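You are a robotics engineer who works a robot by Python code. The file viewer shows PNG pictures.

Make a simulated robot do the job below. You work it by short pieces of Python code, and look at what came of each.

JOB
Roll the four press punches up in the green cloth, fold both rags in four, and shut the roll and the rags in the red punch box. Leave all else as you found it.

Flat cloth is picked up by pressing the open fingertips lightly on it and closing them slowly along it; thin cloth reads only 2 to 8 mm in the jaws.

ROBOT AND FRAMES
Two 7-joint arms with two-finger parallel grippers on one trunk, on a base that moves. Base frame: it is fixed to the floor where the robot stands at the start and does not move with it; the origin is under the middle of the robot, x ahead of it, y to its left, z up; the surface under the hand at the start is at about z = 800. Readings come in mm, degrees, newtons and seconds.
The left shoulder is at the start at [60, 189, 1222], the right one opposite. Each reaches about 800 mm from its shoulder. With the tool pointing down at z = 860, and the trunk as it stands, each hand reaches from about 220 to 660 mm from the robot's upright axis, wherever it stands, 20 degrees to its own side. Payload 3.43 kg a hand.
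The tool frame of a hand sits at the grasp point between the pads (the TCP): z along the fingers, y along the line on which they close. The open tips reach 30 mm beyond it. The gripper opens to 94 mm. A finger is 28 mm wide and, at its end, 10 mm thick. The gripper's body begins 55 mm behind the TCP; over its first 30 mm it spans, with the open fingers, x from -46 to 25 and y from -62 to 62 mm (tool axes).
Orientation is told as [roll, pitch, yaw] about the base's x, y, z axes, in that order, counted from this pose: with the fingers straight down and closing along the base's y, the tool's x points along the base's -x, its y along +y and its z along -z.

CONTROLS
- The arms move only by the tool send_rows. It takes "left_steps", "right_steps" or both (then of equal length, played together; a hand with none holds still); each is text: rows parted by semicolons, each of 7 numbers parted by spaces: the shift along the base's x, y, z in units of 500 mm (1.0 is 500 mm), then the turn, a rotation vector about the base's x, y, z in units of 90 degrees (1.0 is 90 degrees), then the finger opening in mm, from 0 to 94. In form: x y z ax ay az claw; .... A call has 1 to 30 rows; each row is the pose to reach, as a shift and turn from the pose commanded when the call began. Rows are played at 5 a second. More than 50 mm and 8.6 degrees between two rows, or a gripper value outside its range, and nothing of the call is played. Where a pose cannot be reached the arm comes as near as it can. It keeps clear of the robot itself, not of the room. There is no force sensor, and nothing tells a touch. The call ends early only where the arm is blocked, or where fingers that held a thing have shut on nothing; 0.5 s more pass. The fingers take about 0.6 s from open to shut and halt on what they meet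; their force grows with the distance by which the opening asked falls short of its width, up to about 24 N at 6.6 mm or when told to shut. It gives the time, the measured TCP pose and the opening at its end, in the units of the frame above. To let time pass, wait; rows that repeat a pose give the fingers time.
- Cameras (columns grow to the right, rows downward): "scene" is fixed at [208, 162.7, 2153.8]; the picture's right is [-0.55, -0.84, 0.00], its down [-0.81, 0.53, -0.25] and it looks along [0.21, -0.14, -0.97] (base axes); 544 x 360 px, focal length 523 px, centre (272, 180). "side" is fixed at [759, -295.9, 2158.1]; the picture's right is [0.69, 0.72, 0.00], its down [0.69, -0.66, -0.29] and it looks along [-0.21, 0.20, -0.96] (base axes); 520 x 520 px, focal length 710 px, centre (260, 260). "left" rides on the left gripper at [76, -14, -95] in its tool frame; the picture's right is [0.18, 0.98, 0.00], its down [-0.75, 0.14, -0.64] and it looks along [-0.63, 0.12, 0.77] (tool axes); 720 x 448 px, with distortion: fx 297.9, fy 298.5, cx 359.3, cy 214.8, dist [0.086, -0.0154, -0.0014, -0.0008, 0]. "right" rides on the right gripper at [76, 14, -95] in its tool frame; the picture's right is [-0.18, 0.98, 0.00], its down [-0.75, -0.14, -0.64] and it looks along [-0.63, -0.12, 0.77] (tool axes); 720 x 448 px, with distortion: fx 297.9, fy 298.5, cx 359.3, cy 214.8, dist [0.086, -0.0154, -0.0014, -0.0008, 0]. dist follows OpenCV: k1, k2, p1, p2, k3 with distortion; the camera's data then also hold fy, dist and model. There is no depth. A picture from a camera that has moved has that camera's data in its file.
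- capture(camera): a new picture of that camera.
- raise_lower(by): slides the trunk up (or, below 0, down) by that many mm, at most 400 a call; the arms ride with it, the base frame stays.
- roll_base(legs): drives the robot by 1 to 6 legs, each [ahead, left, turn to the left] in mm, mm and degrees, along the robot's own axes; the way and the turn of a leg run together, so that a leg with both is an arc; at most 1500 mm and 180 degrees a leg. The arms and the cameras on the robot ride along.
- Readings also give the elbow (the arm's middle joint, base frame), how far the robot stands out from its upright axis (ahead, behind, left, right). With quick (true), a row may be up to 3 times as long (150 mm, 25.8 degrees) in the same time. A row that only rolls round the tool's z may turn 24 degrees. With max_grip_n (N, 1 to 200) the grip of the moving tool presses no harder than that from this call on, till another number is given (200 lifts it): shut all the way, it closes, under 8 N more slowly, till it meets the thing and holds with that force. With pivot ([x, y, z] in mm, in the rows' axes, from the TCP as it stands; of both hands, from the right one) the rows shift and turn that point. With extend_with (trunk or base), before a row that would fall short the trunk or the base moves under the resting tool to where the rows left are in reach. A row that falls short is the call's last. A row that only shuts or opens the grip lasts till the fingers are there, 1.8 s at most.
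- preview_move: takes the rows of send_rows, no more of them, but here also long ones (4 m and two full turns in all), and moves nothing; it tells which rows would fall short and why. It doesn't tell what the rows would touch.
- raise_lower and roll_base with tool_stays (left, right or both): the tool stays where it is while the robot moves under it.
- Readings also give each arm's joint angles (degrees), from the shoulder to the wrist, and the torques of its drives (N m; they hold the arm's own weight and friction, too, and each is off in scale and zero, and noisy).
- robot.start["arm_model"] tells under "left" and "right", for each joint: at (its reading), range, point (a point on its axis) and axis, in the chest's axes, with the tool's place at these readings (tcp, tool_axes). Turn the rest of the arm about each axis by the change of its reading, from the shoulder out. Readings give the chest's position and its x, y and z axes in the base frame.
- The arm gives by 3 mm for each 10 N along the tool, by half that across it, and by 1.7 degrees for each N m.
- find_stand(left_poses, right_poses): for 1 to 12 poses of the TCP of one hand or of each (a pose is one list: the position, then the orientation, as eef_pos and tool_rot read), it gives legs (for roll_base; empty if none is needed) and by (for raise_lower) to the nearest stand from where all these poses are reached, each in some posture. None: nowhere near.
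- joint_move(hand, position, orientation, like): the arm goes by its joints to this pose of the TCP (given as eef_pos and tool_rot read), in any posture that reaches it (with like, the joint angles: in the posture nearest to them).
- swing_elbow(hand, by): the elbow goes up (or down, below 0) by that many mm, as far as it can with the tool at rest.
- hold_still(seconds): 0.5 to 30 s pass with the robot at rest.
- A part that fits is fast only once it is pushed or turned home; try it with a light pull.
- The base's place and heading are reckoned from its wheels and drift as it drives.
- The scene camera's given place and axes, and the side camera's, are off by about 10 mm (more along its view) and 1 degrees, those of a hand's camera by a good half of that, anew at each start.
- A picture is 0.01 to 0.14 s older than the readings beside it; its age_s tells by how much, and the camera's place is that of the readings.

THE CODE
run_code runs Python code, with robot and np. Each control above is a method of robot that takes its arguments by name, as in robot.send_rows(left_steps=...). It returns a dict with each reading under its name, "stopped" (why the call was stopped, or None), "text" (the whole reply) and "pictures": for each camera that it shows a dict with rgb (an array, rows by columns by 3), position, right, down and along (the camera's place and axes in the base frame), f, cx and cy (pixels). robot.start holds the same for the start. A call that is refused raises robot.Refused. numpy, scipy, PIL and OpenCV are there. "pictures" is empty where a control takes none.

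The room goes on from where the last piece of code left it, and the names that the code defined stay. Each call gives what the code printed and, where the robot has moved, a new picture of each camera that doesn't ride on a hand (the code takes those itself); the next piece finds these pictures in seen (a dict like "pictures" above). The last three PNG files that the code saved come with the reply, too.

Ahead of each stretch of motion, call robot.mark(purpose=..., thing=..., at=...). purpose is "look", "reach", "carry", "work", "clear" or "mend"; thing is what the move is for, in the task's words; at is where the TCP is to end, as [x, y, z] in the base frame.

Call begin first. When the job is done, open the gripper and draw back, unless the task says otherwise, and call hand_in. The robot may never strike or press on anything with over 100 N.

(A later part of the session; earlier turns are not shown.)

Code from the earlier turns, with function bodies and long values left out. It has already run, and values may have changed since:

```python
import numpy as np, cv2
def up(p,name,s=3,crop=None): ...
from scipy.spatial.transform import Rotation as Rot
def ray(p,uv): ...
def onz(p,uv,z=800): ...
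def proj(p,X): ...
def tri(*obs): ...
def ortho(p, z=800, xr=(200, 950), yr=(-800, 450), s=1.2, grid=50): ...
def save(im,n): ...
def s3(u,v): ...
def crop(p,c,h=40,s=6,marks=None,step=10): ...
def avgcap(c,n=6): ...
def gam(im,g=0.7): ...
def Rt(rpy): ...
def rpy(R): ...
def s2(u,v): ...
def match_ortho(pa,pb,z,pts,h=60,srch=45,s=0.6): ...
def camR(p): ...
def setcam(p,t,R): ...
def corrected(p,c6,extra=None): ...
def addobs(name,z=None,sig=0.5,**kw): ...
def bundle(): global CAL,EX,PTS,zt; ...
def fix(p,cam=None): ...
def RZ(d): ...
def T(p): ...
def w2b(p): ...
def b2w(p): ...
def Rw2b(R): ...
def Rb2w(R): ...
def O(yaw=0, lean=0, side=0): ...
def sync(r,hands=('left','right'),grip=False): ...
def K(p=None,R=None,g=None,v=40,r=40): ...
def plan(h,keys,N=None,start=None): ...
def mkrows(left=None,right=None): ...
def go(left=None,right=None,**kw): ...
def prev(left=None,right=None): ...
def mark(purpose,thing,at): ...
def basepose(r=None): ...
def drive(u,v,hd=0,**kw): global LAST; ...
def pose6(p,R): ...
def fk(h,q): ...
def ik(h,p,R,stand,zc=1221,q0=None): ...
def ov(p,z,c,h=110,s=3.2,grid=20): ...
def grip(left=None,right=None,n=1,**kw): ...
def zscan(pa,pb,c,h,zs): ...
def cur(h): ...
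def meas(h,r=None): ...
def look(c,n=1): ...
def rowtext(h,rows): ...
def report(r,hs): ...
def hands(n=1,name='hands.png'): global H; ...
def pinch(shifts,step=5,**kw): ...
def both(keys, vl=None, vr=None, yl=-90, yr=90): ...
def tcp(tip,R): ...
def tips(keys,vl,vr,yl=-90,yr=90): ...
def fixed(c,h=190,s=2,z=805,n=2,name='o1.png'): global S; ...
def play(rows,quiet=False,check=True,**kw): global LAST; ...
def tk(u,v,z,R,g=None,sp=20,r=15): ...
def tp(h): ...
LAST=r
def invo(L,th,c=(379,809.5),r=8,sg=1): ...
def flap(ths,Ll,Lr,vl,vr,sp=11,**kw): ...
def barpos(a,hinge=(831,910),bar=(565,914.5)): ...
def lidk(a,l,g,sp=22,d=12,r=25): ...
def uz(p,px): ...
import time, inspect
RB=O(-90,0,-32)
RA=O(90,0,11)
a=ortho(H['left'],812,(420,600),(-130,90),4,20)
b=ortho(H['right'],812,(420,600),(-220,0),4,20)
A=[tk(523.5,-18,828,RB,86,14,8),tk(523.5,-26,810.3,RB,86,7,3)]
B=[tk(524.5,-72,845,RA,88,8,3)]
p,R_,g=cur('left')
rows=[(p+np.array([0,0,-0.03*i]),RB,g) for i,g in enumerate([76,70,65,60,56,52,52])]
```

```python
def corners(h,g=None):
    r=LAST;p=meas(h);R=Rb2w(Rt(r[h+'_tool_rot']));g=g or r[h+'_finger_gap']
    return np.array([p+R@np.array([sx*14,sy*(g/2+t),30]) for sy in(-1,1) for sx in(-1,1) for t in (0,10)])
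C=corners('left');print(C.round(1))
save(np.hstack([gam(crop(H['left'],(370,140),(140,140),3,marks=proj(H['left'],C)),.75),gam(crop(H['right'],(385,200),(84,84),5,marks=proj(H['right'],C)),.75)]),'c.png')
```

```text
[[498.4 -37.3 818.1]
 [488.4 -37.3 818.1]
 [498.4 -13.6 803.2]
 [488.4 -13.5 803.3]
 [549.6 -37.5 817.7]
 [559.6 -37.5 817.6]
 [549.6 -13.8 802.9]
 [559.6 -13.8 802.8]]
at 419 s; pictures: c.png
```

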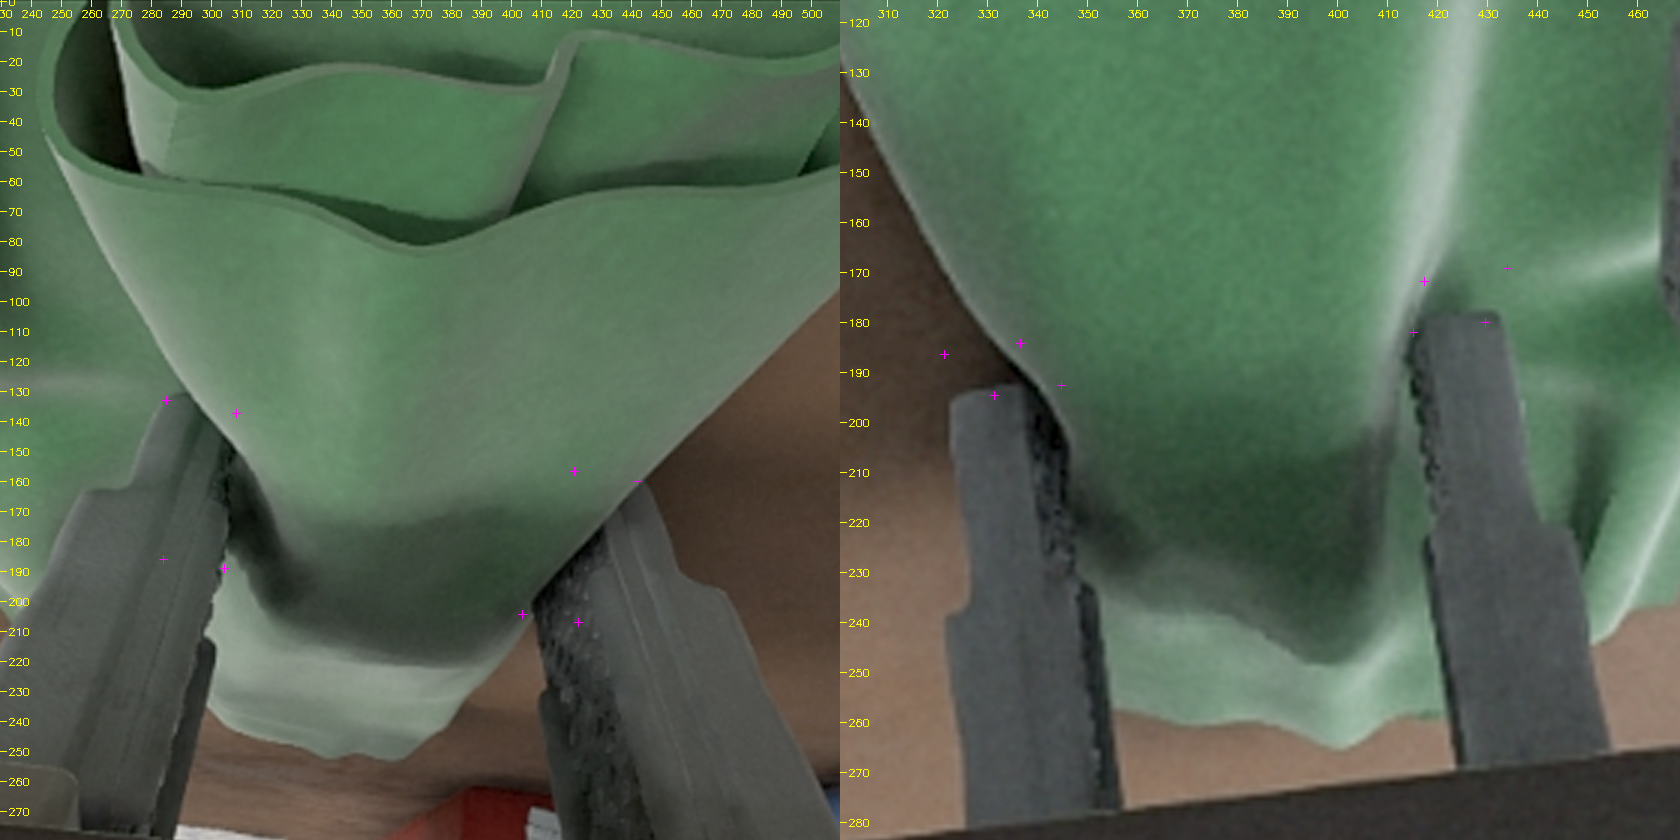

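```python
p,R_,g=cur('left')
rows=[(p+np.array([0,0,dz]),RB,g) for dz,g in [(-1.5,52),(-2.2,48),(-2.0,44),(-1.5,40),(-1.2,36)]]
play({'left':rows})
hands(1)
```

```text
left at [524.1  -9.3 836. ] rpy [  0.2 -32.1 -90.4] gap 36.5 err [0.6 0.8 1.6] q [21, 82, -7, 106, -109, -32, -3] tq [-14.05, -6.63, -1.26]
 t 421.7 stopped stopped in row 5 (left hand): the held thing left the tool; the commanded pose is now the measured one chest [183.8, -178.1, 1249.6]
t: 421.7
left_eef_pos: [501.8, 119.7, 833.3]
left_tool_rot: [0.2, -32.1, -75.2]
left_finger_gap: 36.5
left_joint angles: [21.0, 81.9, -6.7, 106.1, -108.9, -31.6, -2.7]
left_joint torques: [1.6, -14.05, -6.63, -1.26, 0.04, -0.6, -0.1]
left_elbow: [448.9, 206.0, 1280.1]
right_eef_pos: [524.5, 50.3, 869.0]
right_tool_rot: [0.1, -10.8, 105.3]
right_finger_gap: 88.3
right_joint angles: [-40.6, 54.6, 37.4, 62.8, 25.0, 19.9, -72.8]
right_joint torques: [0.1, -14.59, -8.25, -3.08, 0.13, -0.06, 0.01]
right_elbow: [451.0, -110.1, 1302.0]
left joints allow a turn about the tool's z of: [170.0, -170.0]
trunk travel left (down, up): [-822.0, 168.0]
robot x, y, heading: [184.1, -183.3, 15.4]
stands out: [450.0, 250.0, 370.0, 280.0]
chest position: [183.8, -178.1, 1249.6]
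chest axes: [[0.9651, 0.2618, -0.0019], [-0.2618, 0.9651, -0.0014], [0.0015, 0.0018, 1.0]]
stopped in row 5 (left hand): the held thing left the tool; the commanded pose is now the measured one
Traceback (most recent call last):
  File "code145", line 3, in <module>
    play({'left':rows})
    ~~~~^^^^^^^^^^^^^^^
  File "code29", line 14, in play
    report(r,rows);print(r['text']);sync(r,list(rows));raise RuntimeError('stopped')
                                                       ^^^^^^^^^^^^^^^^^^^^^^^^^^^^^
RuntimeError: stopped
at 422 s; pictures: scene, side
```

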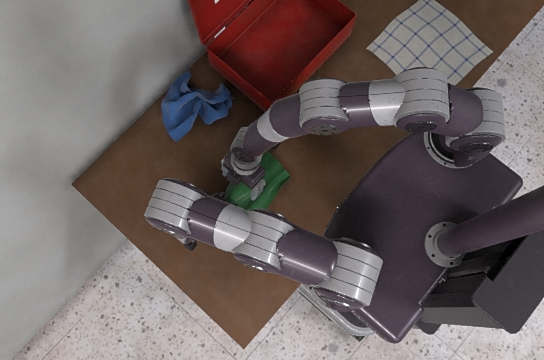

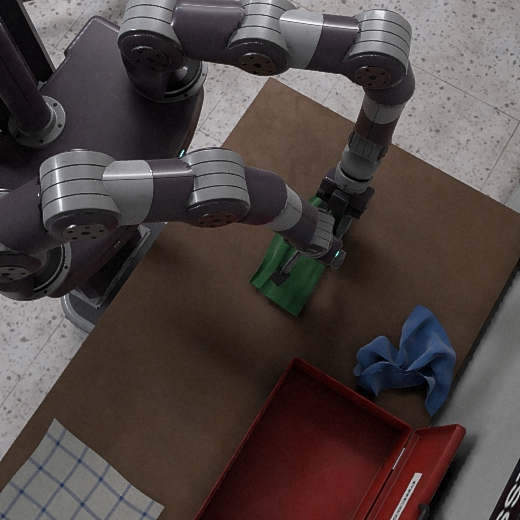

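```python
hands(2)
fixed((520,-65),h=170,s=2.5,z=812,n=2,name='o1.png')
C=corners('left')
save(np.hstack([gam(crop(H['left'],(370,140),(140,140),3),.75),gam(crop(H['right'],(400,140),(140,140),3),.75)]),'c.png')
```

```text
at 422 s; pictures: hands.png, o1.png, c.png
```

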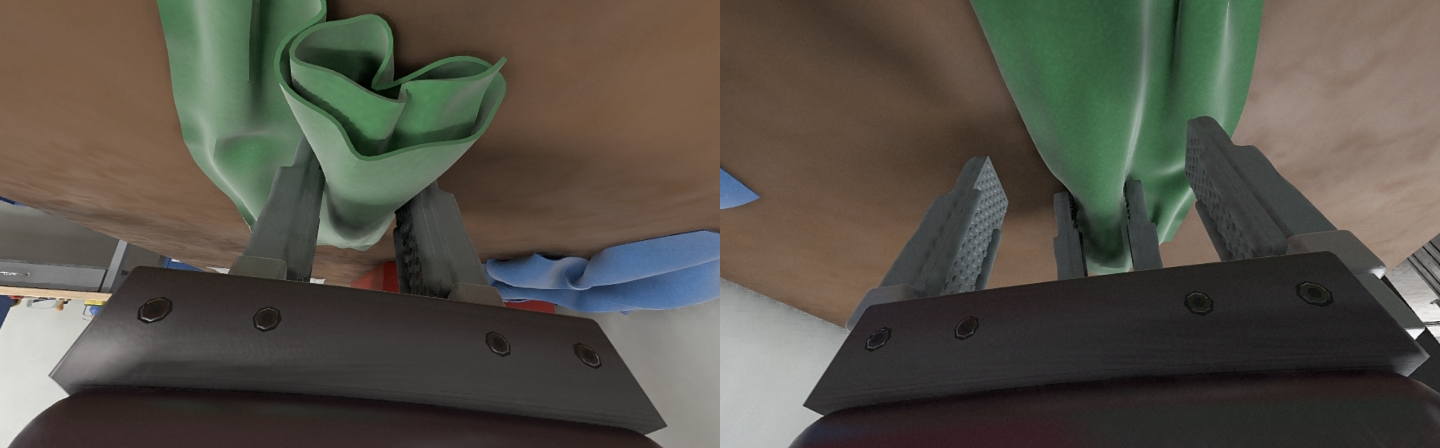

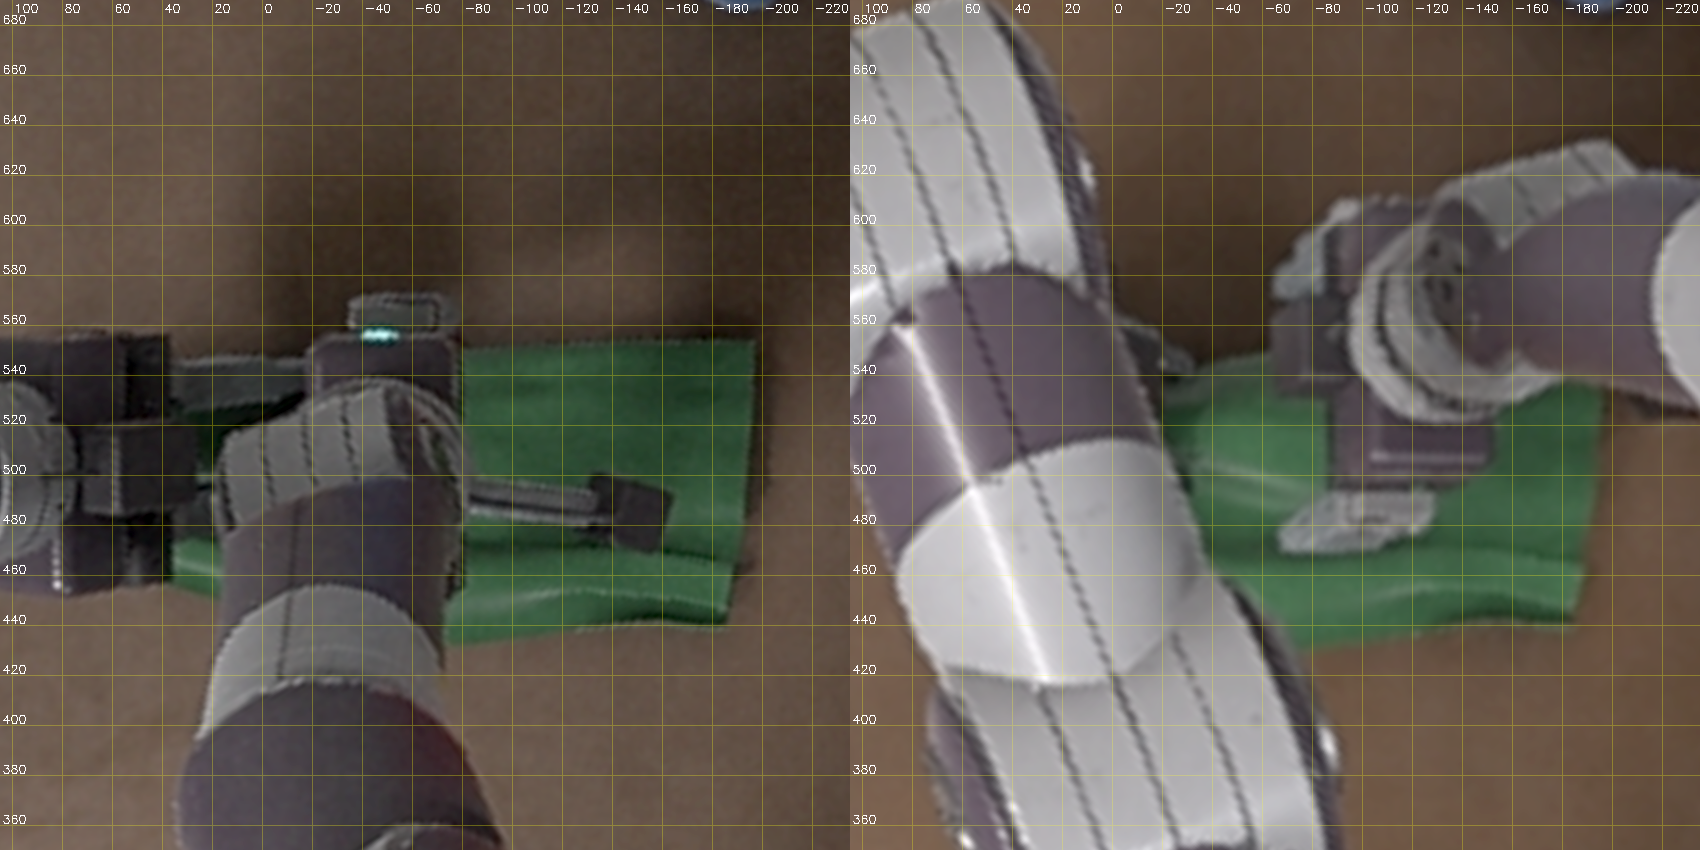

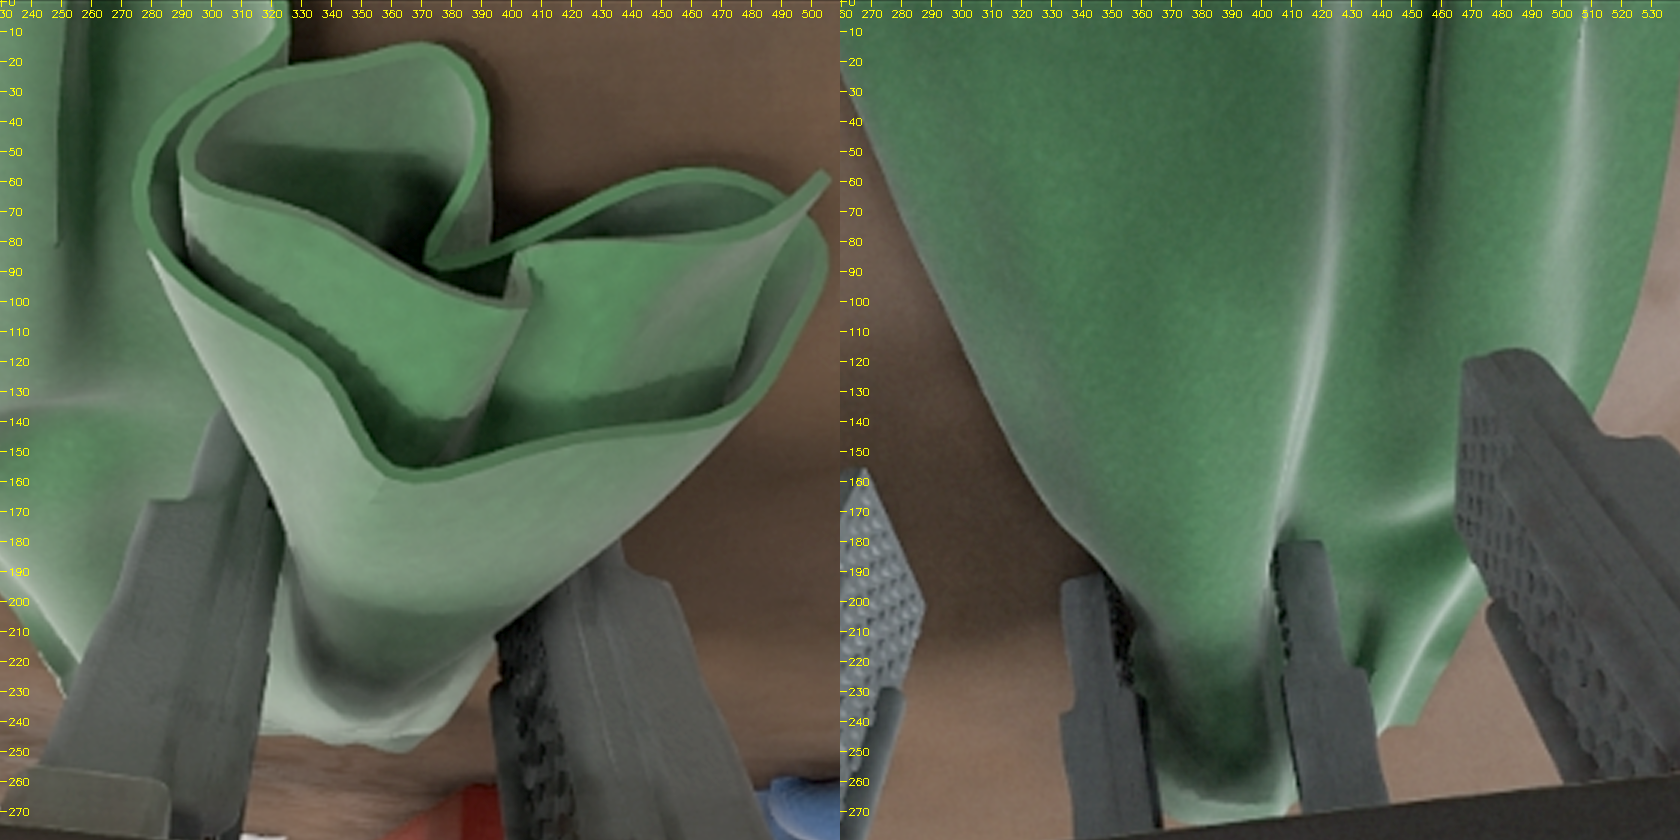

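```python
mark('reach','roll',tcp((524.5,-64,804.3),RA))
B=[tk(524.5,-66,820,RA,82,14,8),tk(524.5,-64,804.3,RA,80,7,3)]
r=prev(None,B);go(None,B)
p,R_,g=cur('right')
rows=[(p+np.array([0,0.0,0]),RA,g) for i,g in enumerate([66,58,50,44,38])]
try: play({'right':rows})
except RuntimeError as e: print(e)
hands(1)
```

```text
6 rows: every row is in reach
right at [525.2 -69.7 833.3] rpy [  0.3 -10.6  90.1] gap 81.3 err [ 0.7  0.  -0.4] q [-41, 64, 35, 56, 25, 20, -72] tq [-15.59, -8.23, -3.28]
 t 423.2 stopped None chest [183.8, -178.1, 1249.7]
right at [525.1 -69.1 833.1] rpy [  0.2 -10.5  90.2] gap 38.1 err [ 0.6  0.7 -0.6] q [-41, 64, 35, 56, 24, 20, -71] tq [-15.31, -8.98, -3.4]
 t 430.0 stopped stopped in row 5 (right hand): the held thing left the tool; the commanded pose is now the measured one chest [183.7, -178.1, 1249.7]
t: 430.0
left_eef_pos: [501.8, 119.7, 833.1]
left_tool_rot: [0.2, -32.1, -75.2]
left_finger_gap: 35.8
left_joint angles: [21.0, 81.9, -6.7, 106.0, -108.8, -31.6, -2.8]
left_joint torques: [1.48, -14.36, -6.8, -1.35, -0.09, -0.56, -0.11]
left_elbow: [448.9, 206.0, 1280.1]
right_eef_pos: [522.4, 58.2, 828.1]
right_tool_rot: [0.2, -10.5, 105.3]
right_finger_gap: 38.1
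right_joint angles: [-41.4, 63.9, 35.0, 56.1, 24.4, 19.8, -71.4]
right_joint torques: [0.2, -15.31, -8.98, -3.4, 0.09, -0.2, 0.02]
right_elbow: [451.1, -100.9, 1261.0]
right joints allow a turn about the tool's z of: [250.0, -110.0]
trunk travel left (down, up): [-822.0, 168.0]
robot x, y, heading: [184.0, -183.3, 15.4]
stands out: [450.0, 250.0, 370.0, 280.0]
chest position: [183.7, -178.1, 1249.7]
chest axes: [[0.9651, 0.2618, -0.0018], [-0.2618, 0.9651, -0.0014], [0.0014, 0.0018, 1.0]]
stopped in row 5 (right hand): the held thing left the tool; the commanded pose is now the measured one
stopped
at 430 s; pictures: scene, side, hands.png
```

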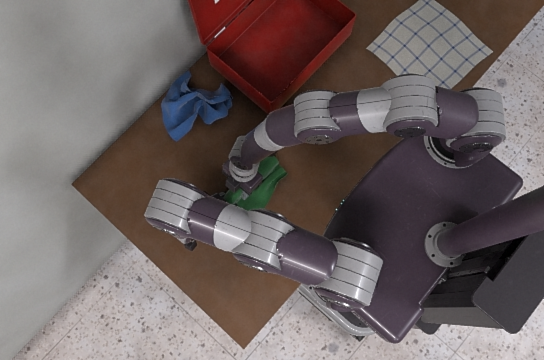

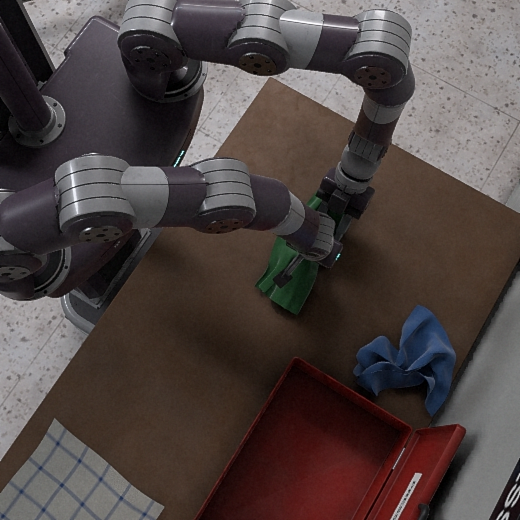

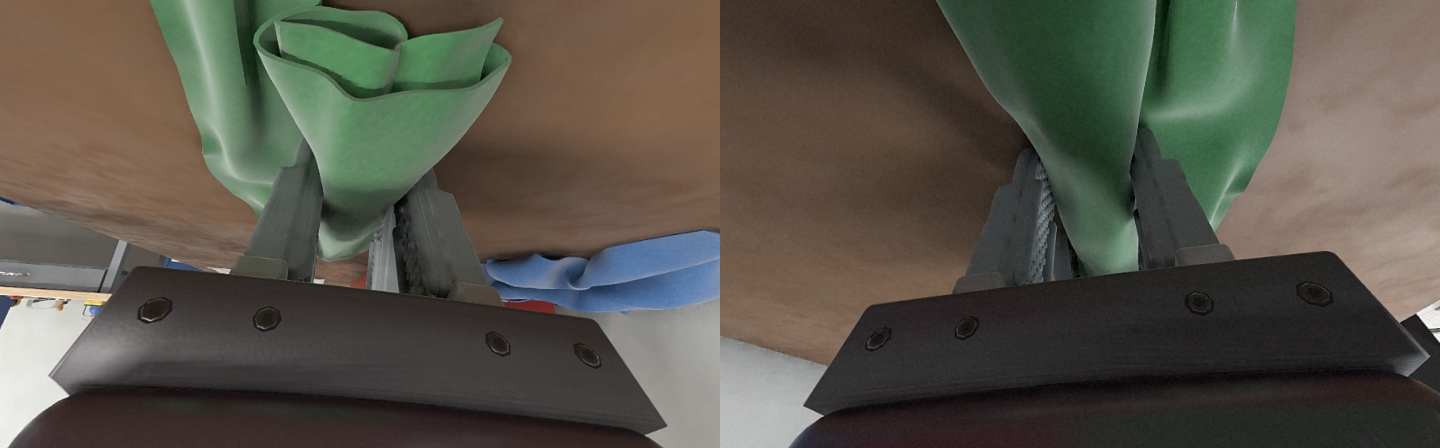

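```python
pl,_,_=cur('left');pr,_,_=cur('right')
pl=tcp((524,-25.5,810.5),RB);pr=tcp((524.5,-64,804.3),RA)
rows={'left':[(pl+[0,0,0.05*i],RB,g) for i,g in enumerate([32,28,24])],'right':[(pr+[0,0,0.05*i],RA,g) for i,g in enumerate([33,29,24])]}
try: play(rows)
except RuntimeError as e: print(e)
hands(1)
```

```text
left at [524.5  -9.  836.6] rpy [  0.2 -32.1 -90.2] gap 28.2 err [0.5 0.6 0.6] q [21, 82, -7, 106, -109, -32, -3] tq [-12.76, -5.63, -0.07]
right at [524.2 -69.5 833.5] rpy [  0.2 -11.   90. ] gap 32.0 err [-0.3  0.2 -0.3] q [-41, 63, 36, 56, 26, 19, -73] tq [-15.84, -8.61, -4.03]
 t 431.2 stopped None chest [183.9, -177.9, 1249.7]
at 431 s; pictures: scene, side, hands.png
```

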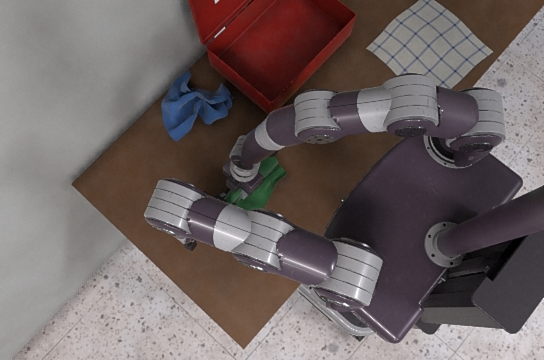

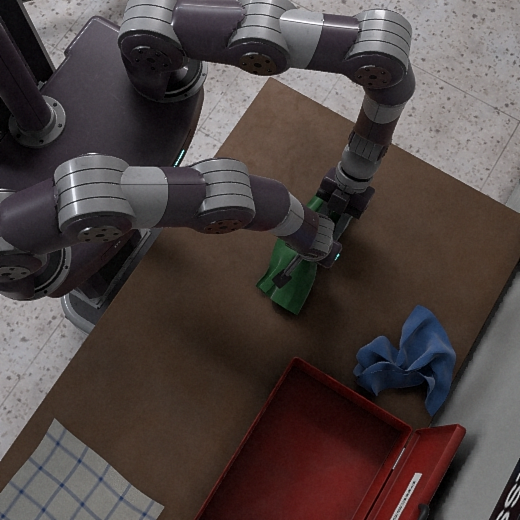

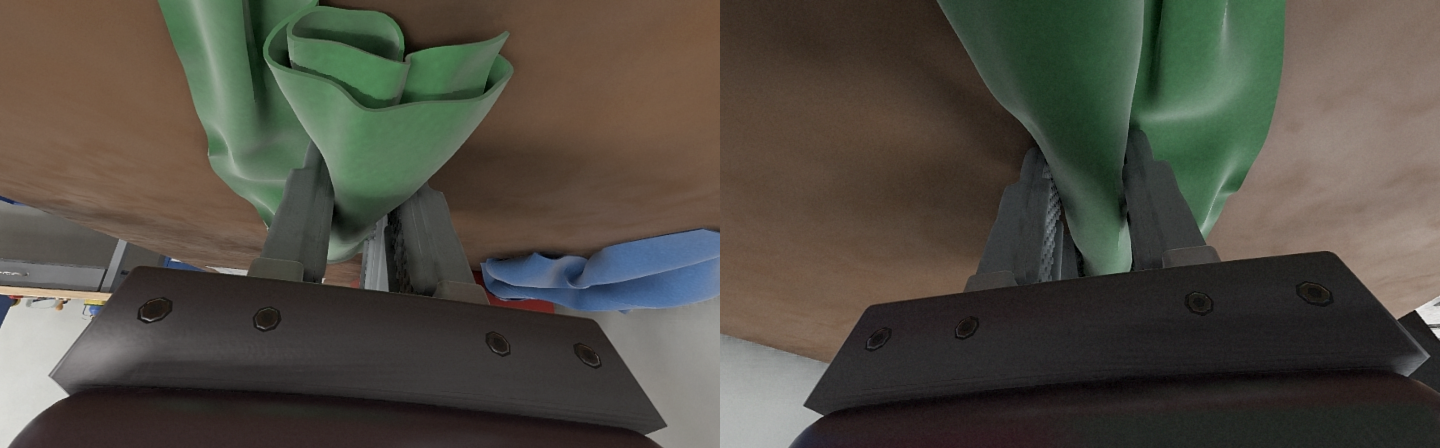

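```python
mark('carry','roll',tcp((668,-445,808),RA))
H0=look('right')
pl=cur('left')[0];pr=cur('right')[0]
rows={'left':[(pl+[0,0,dz],RB,20) for dz in(3,8,13,15)],'right':[(pr+[0,0,dz],RA,22) for dz in(3,8,13,15)]}
try: play(rows)
except RuntimeError as e: print(e)
H1=look('right');time.sleep(1.5);hands(1)
r=robot.capture(camera='right');print(r['t'],r.get('right_finger_gap'))
save(np.hstack([gam(crop(x,(400,140),(130,140),2.3),.75) for x in(H0,H1,H['right'])]),'c.png')
```

```text
left at [524.4  -9.3 850.7] rpy [  0.2 -32.1 -90.4] gap 26.6 err [ 0.4  0.3 -0.3] q [21, 79, -7, 108, -109, -32, -2] tq [-14.29, -6.5, -0.43]
right at [524.3 -69.5 847.2] rpy [  0.1 -10.7  90.3] gap 29.4 err [-0.2  0.3 -1.6] q [-42, 60, 36, 58, 25, 20, -72] tq [-17.08, -10.58, -4.95]
 t 432.6 stopped None chest [184.3, -177.8, 1249.6]
Traceback (most recent call last):
  File "code149", line 8, in <module>
    r=robot.capture(camera='right');print(r['t'],r.get('right_finger_gap'))
                                          ~^^^^^
KeyError: 't'
at 433 s; pictures: scene, side, hands.png
```

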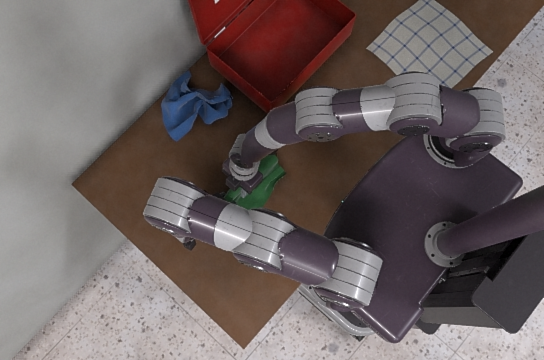

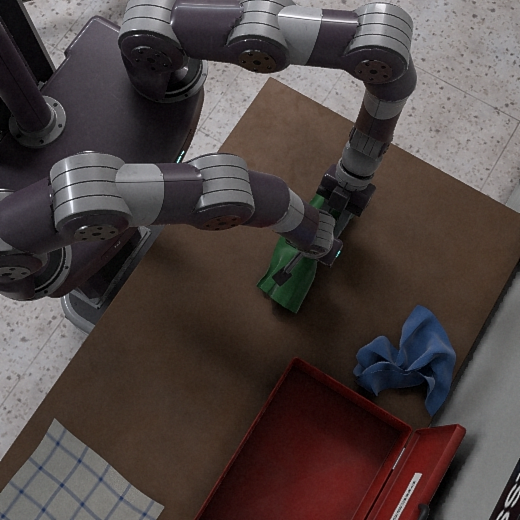

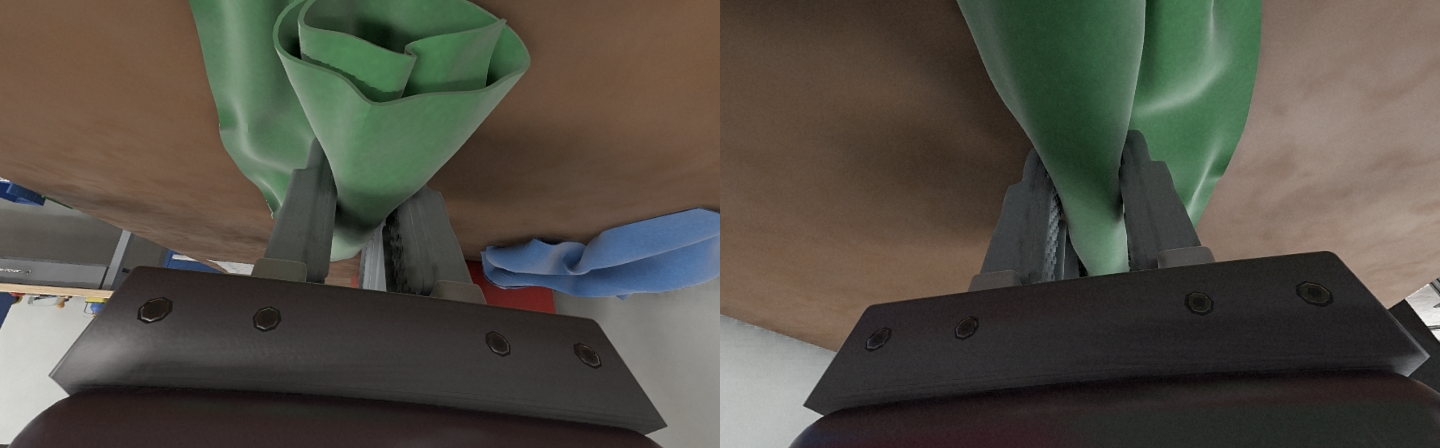

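```python
H1=look('right')
pl=cur('left')[0]
mark('clear','roll',(470,110,960))
A=[K(pl+[0,0.5,0.5],RB,34,2,0),K(pl+[0,3,4],RB,50,5,3),K(pl+[0,35,55],RB,60,20,20),K((470,110,960),O(-90,0,-15),60,30,10)]
r=prev(A)
try: go(A)
except RuntimeError as e: print(e)
report(LAST,['right'])
hands(1)
save(np.hstack([gam(crop(x,(400,140),(130,140),2.3),.75) for x in(H0,H1,H['right'])]),'c.png')
fixed((520,-65),h=170,s=2.5,z=825,n=2,name='o1.png')
```

```text
10 rows: every row is in reach
left at [524.6  -8.4 852.6] rpy [  0.1 -32.2 -89.8] gap 49.6 err [  54.6 -118.4 -107.4] q [21, 79, -6, 108, -109, -32, -2] tq [-14.6, -6.35, -0.78]
 t 433.5 stopped stopped in row 2 (right hand): the held thing left the tool; the commanded pose is now the measured one chest [183.8, -177.7, 1249.7]
t: 433.5
left_eef_pos: [502.0, 120.7, 849.9]
left_tool_rot: [0.1, -32.2, -74.7]
left_finger_gap: 49.6
left_joint angles: [21.1, 78.9, -6.5, 108.5, -109.2, -31.8, -1.9]
left_joint torques: [1.65, -14.6, -6.35, -0.78, -0.14, -0.61, -0.06]
left_elbow: [446.0, 205.9, 1296.0]
right_eef_pos: [522.4, 57.7, 844.4]
right_tool_rot: [0.0, -10.8, 105.2]
right_finger_gap: 21.4
right_joint angles: [-41.4, 60.2, 36.1, 58.6, 24.8, 19.5, -71.7]
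right_joint torques: [1.05, -14.75, -8.02, -2.74, 0.09, 0.01, -0.03]
right_elbow: [450.2, -102.9, 1277.0]
left joints allow a turn about the tool's z of: [170.0, -170.0]
trunk travel left (down, up): [-822.0, 168.0]
robot x, y, heading: [184.0, -183.3, 15.4]
stands out: [450.0, 250.0, 370.0, 280.0]
chest position: [183.8, -177.7, 1249.7]
chest axes: [[0.9651, 0.2619, -0.002], [-0.2619, 0.9651, -0.0017], [0.0015, 0.0021, 1.0]]
stopped in row 2 (right hand): the held thing left the tool; the commanded pose is now the measured one
stopped
right at [524.9 -69.5 849.4] rpy [  0.  -10.8  90. ] gap 21.4 err [0.4 0.2 0.6] q [-41, 60, 36, 59, 25, 20, -72] tq [-14.75, -8.02, -2.74]
 t 433.5 stopped stopped in row 2 (right hand): the held thing left the tool; the commanded pose is now the measured one chest [183.8, -177.7, 1249.7]
at 434 s; pictures: scene, side, hands.png, c.png, o1.png
```

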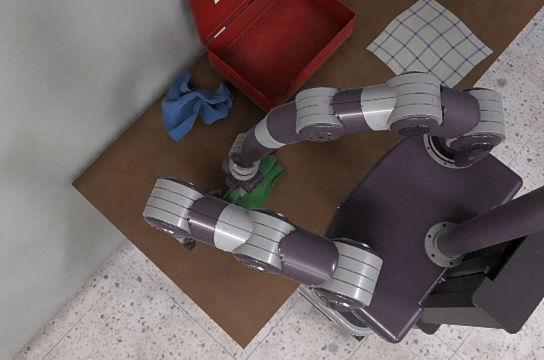

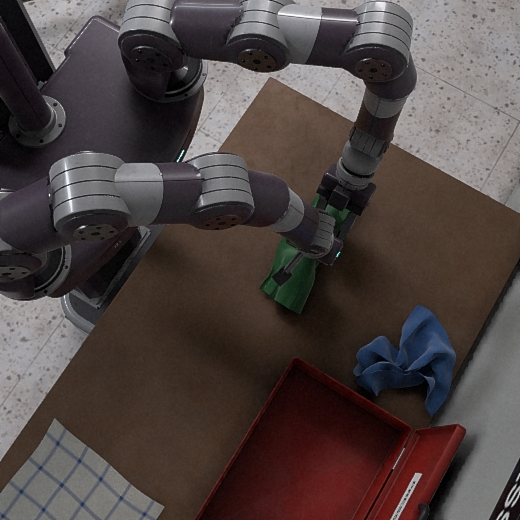

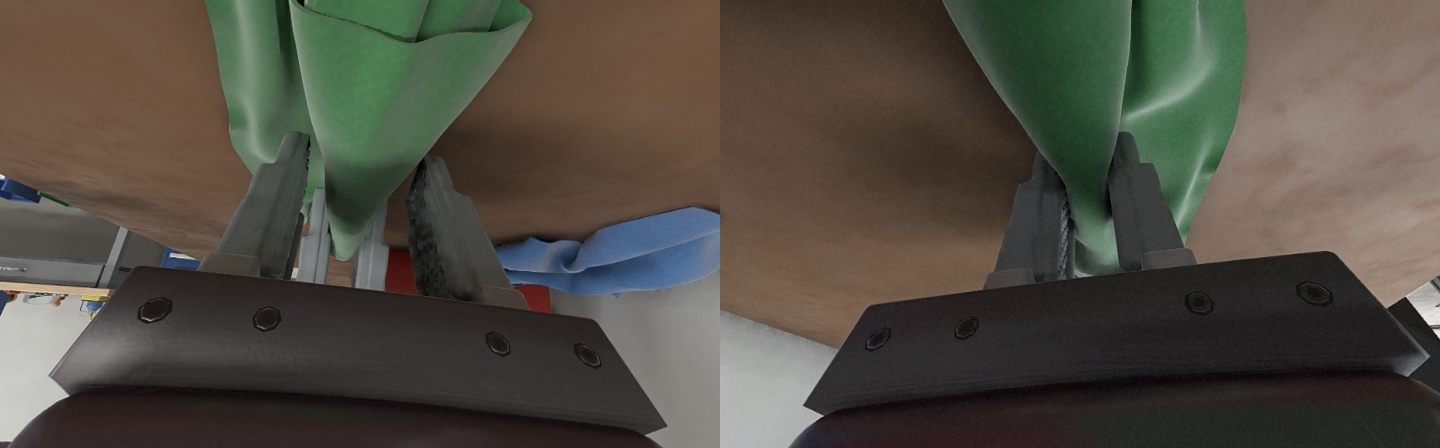

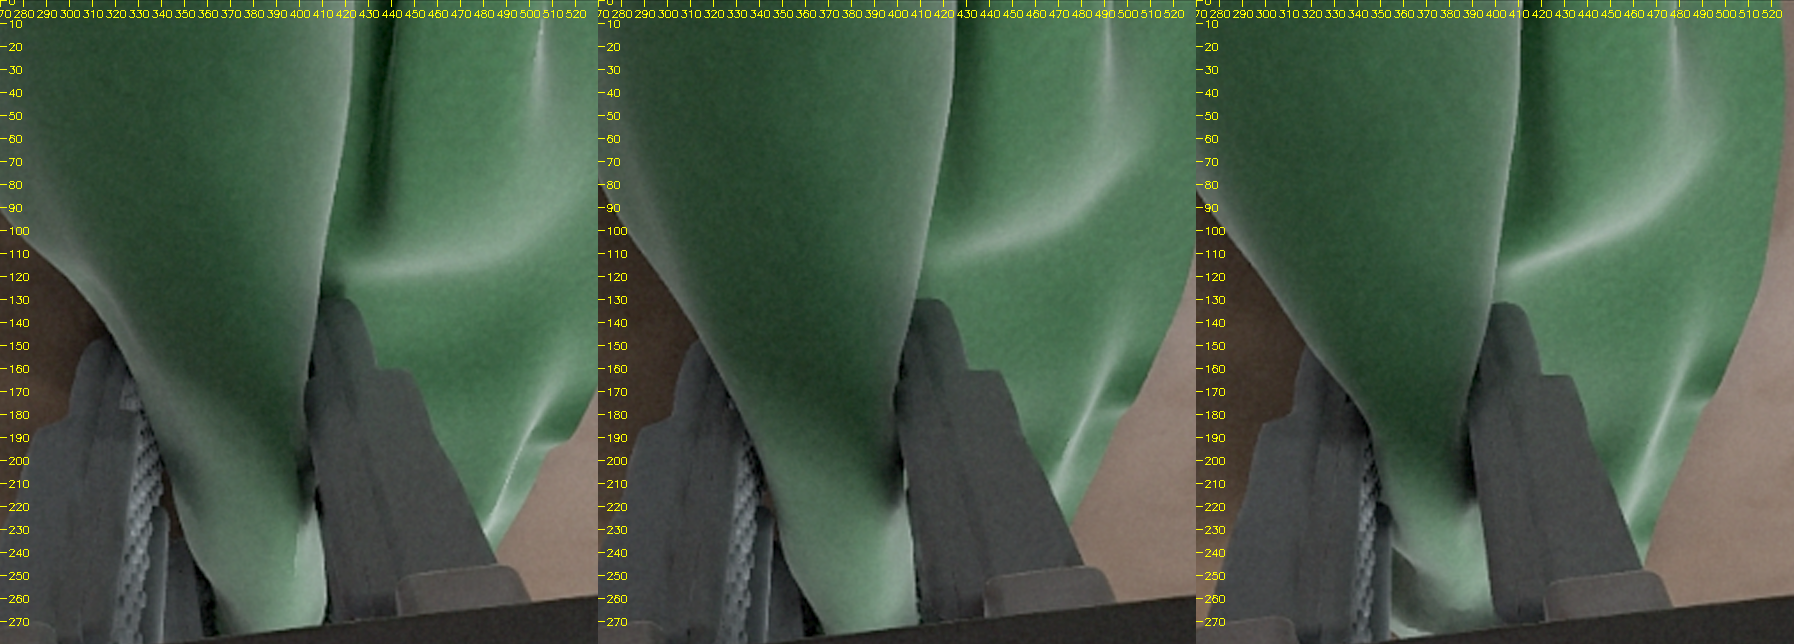

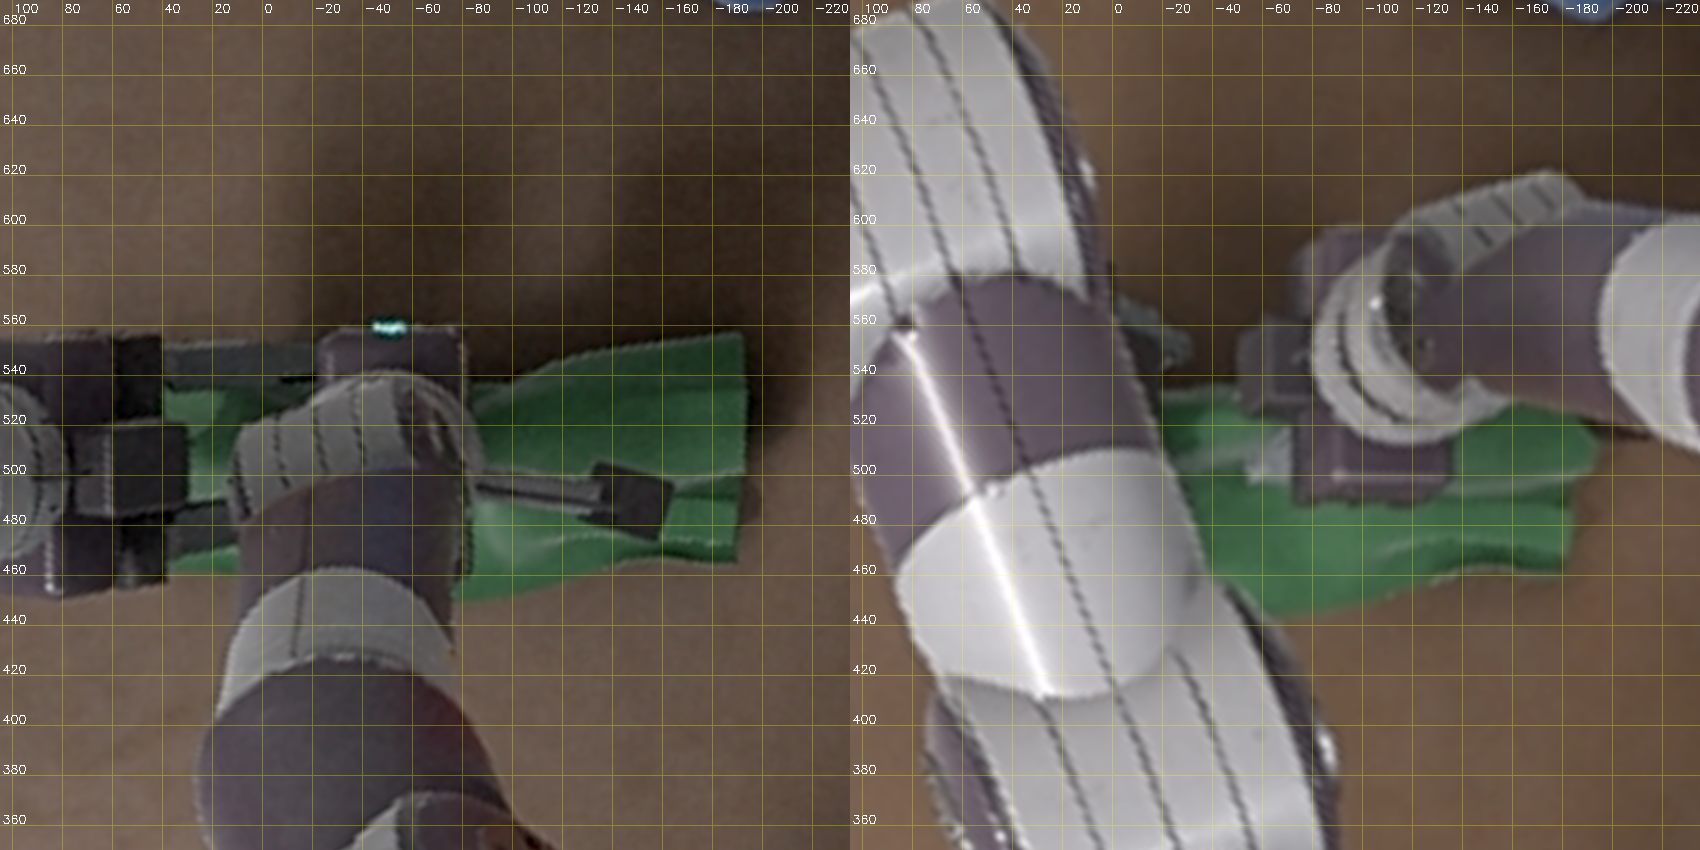

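```python
RB=O(-90,0,-20);RA=O(90,0,28)
mark('mend','roll',tcp((524.5,-58,809),RA))
A=[tk(524.3,-21,826,O(-90,0,-31),68,4,2),tk(524,-11,820,O(-90,0,-22),74,7,4),tk(524,-9,807.6,RB,74,6,3)]
B=[tk(524.5,-64,821,O(90,0,13),56,4,2),tk(524.5,-60,820,O(90,0,26),72,7,4),tk(524.5,-58,809,RA,72,6,3)]
r=prev(A,B)
def rotv(P,a,piv=(524,-125,803)):
    Q=Rot.from_euler('x',a,degrees=True).as_matrix();return np.array(piv)+Q@(np.array(P,float)-piv),Q
t,Q=rotv((524,-9,807.6),15);print(t,rpy(Q@RB))
r=prev(A+[tk(*t,Q@RB,30,10,2)],B+[tk(524.5,-58,810,RA,30,10,2)])
```

```text
6 rows: every row is in reach
[524.  -14.1 837.5] [  0.  -5. -90.]
8 rows: every row is in reach
at 434 s; pictures: scene, side
```

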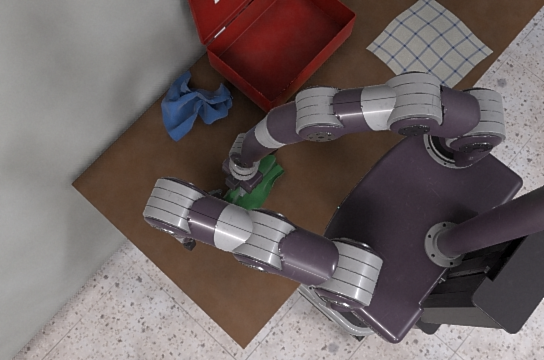

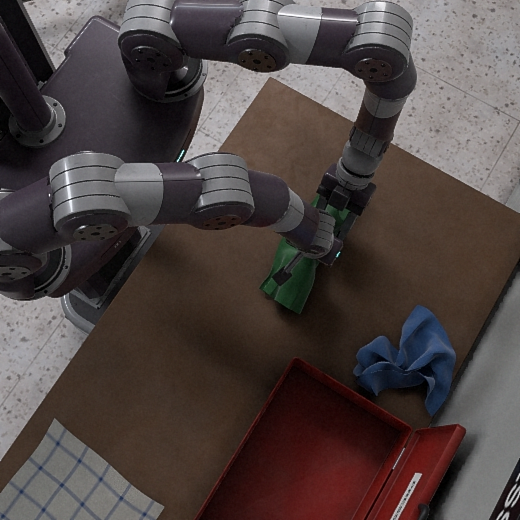

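```python
RA=O(90,0,31)
B=[tk(524.5,-64,821,O(90,0,14),56,4,2),tk(524.5,-60,821,O(90,0,28),72,7,4),tk(524.5,-58,809.8,RA,72,6,3)]
def safe(rows,**kw):
    try: return play(rows,**kw)
    except RuntimeError as e: print('!!',e)
import io,contextlib
safe(mkrows(A,B))
hands(1,'h0.png')
pl=cur('left')[0];pr=cur('right')[0]
rows={'left':[(pl+[0,0.03*i,0],RB,g) for i,g in enumerate([60,50,42,35,28,20])],'right':[(pr+[0,0.03*i,0],RA,g) for i,g in enumerate([60,50,42,36,31,26])]}
safe(rows)
report(LAST,['left','right'])
hands(1)
```

```text
left at [524.    0.9 836. ] rpy [ -0.1 -20.  -89.9] gap 73.6 err [ 0.  -0.4  0.2] q [16, 77, -5, 110, -99, -19, -7] tq [-13.65, -6.34, -1.52]
right at [524.6 -73.7 836.7] rpy [  0.  -30.8  90.1] gap 71.7 err [ 0.1 -0.2  1.2] q [-34, 52, 70, 32, 73, 26, -123] tq [-13.4, -7.19, -3.91]
 t 435.2 stopped None chest [184.0, -178.7, 1249.7]
left at [524.7   1.  836.8] rpy [ -0.1 -20.2 -89.7] gap 41.9 err [ 0.7 -0.4  1. ] q [17, 77, -5, 110, -100, -20, -7] tq [-12.27, -5.71, -0.26]
right at [524.6 -73.2 836.7] rpy [  0.3 -30.9  90.1] gap 42.2 err [0.1 0.1 1.2] q [-34, 52, 69, 32, 72, 27, -123] tq [-12.72, -7.65, -3.91]
 t 437.9 stopped None chest [183.5, -178.5, 1249.7]
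left at [524.7   1.  836.8] rpy [ -0.1 -20.2 -89.7] gap 41.9 err [ 0.7 -0.4  1. ] q [17, 77, -5, 110, -100, -20, -7] tq [-12.27, -5.71, -0.26]
right at [524.6 -73.2 836.7] rpy [  0.3 -30.9  90.1] gap 42.2 err [0.1 0.1 1.2] q [-34, 52, 69, 32, 72, 27, -123] tq [-12.72, -7.65, -3.91]
 t 437.9 stopped None chest [183.5, -178.5, 1249.7]
at 438 s; pictures: scene, side, h0.png, hands.png
```

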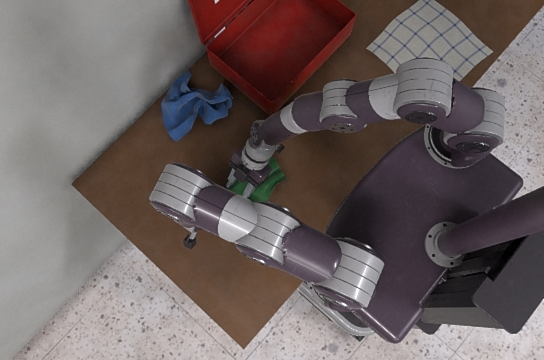

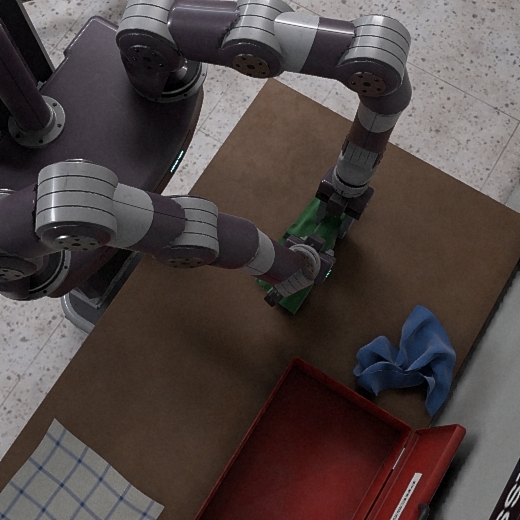

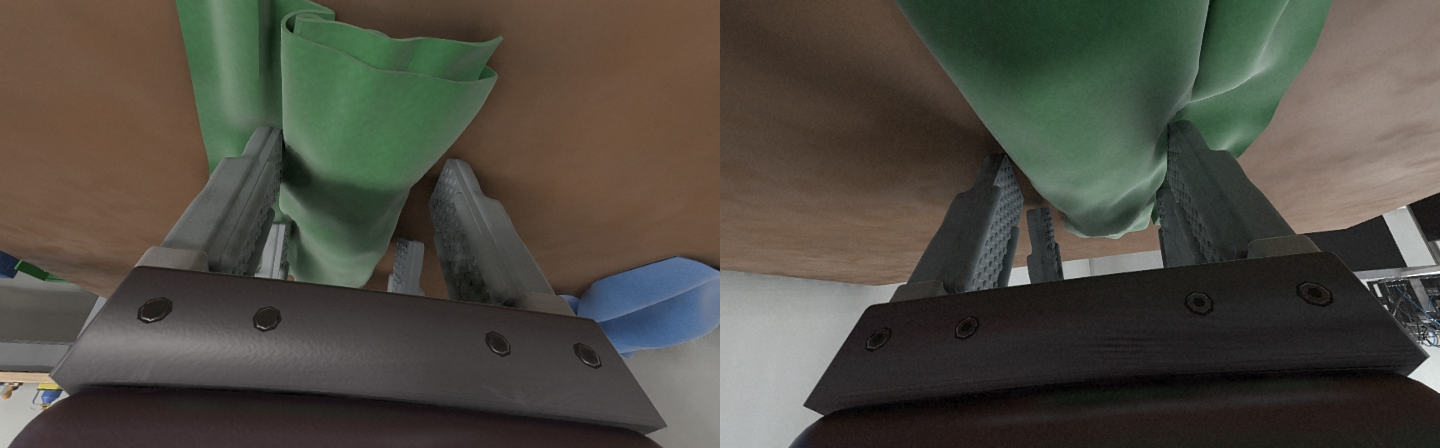

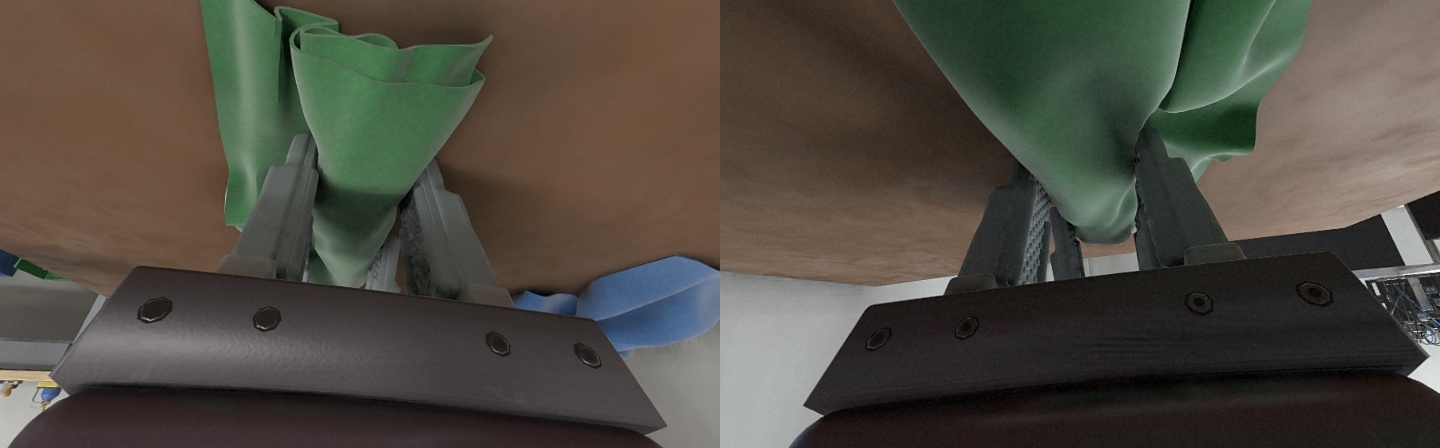

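```python
mark('reach','roll',tcp((524.5,-58,811),RA))
t0=np.array((524.3,-9,808.2))
Ls=[];Rs=[]
pr=tcp((524.5,-58,811),RA)
for a,g in [(0,50),(2,50),(6,50),(10,50),(13.5,50),(15,50),(15.05,0),(15.1,0)]:
    t,Q=rotv(t0,a);Ls.append((tcp(t,Q@RB),Q@RB,0));Rs.append((pr+[0,0,0.01*len(Rs)],RA,g))
safe({'left':Ls,'right':Rs})
report(LAST,['left','right'])
hands(1)
```

```text
left at [524.5 -11.9 868.7] rpy [ -0.1  -4.9 -90. ] gap 3.5 err [ 0.2 -0.1  0.6] q [6, 64, 6, 112, -71, -5, -25] tq [-12.97, -7.06, -1.28]
right at [525.4 -73.9 839.4] rpy [ -0.5 -30.9  90. ] gap 30.7 err [ 0.9 -0.5  2.6] q [-34, 51, 70, 31, 73, 26, -123] tq [-10.57, -4.82, -2.04]
 t 440.6 stopped None chest [183.9, -179.1, 1249.8]
left at [524.5 -11.9 868.7] rpy [ -0.1  -4.9 -90. ] gap 3.5 err [ 0.2 -0.1  0.6] q [6, 64, 6, 112, -71, -5, -25] tq [-12.97, -7.06, -1.28]
right at [525.4 -73.9 839.4] rpy [ -0.5 -30.9  90. ] gap 30.7 err [ 0.9 -0.5  2.6] q [-34, 51, 70, 31, 73, 26, -123] tq [-10.57, -4.82, -2.04]
 t 440.6 stopped None chest [183.9, -179.1, 1249.8]
at 441 s; pictures: scene, side, hands.png
```

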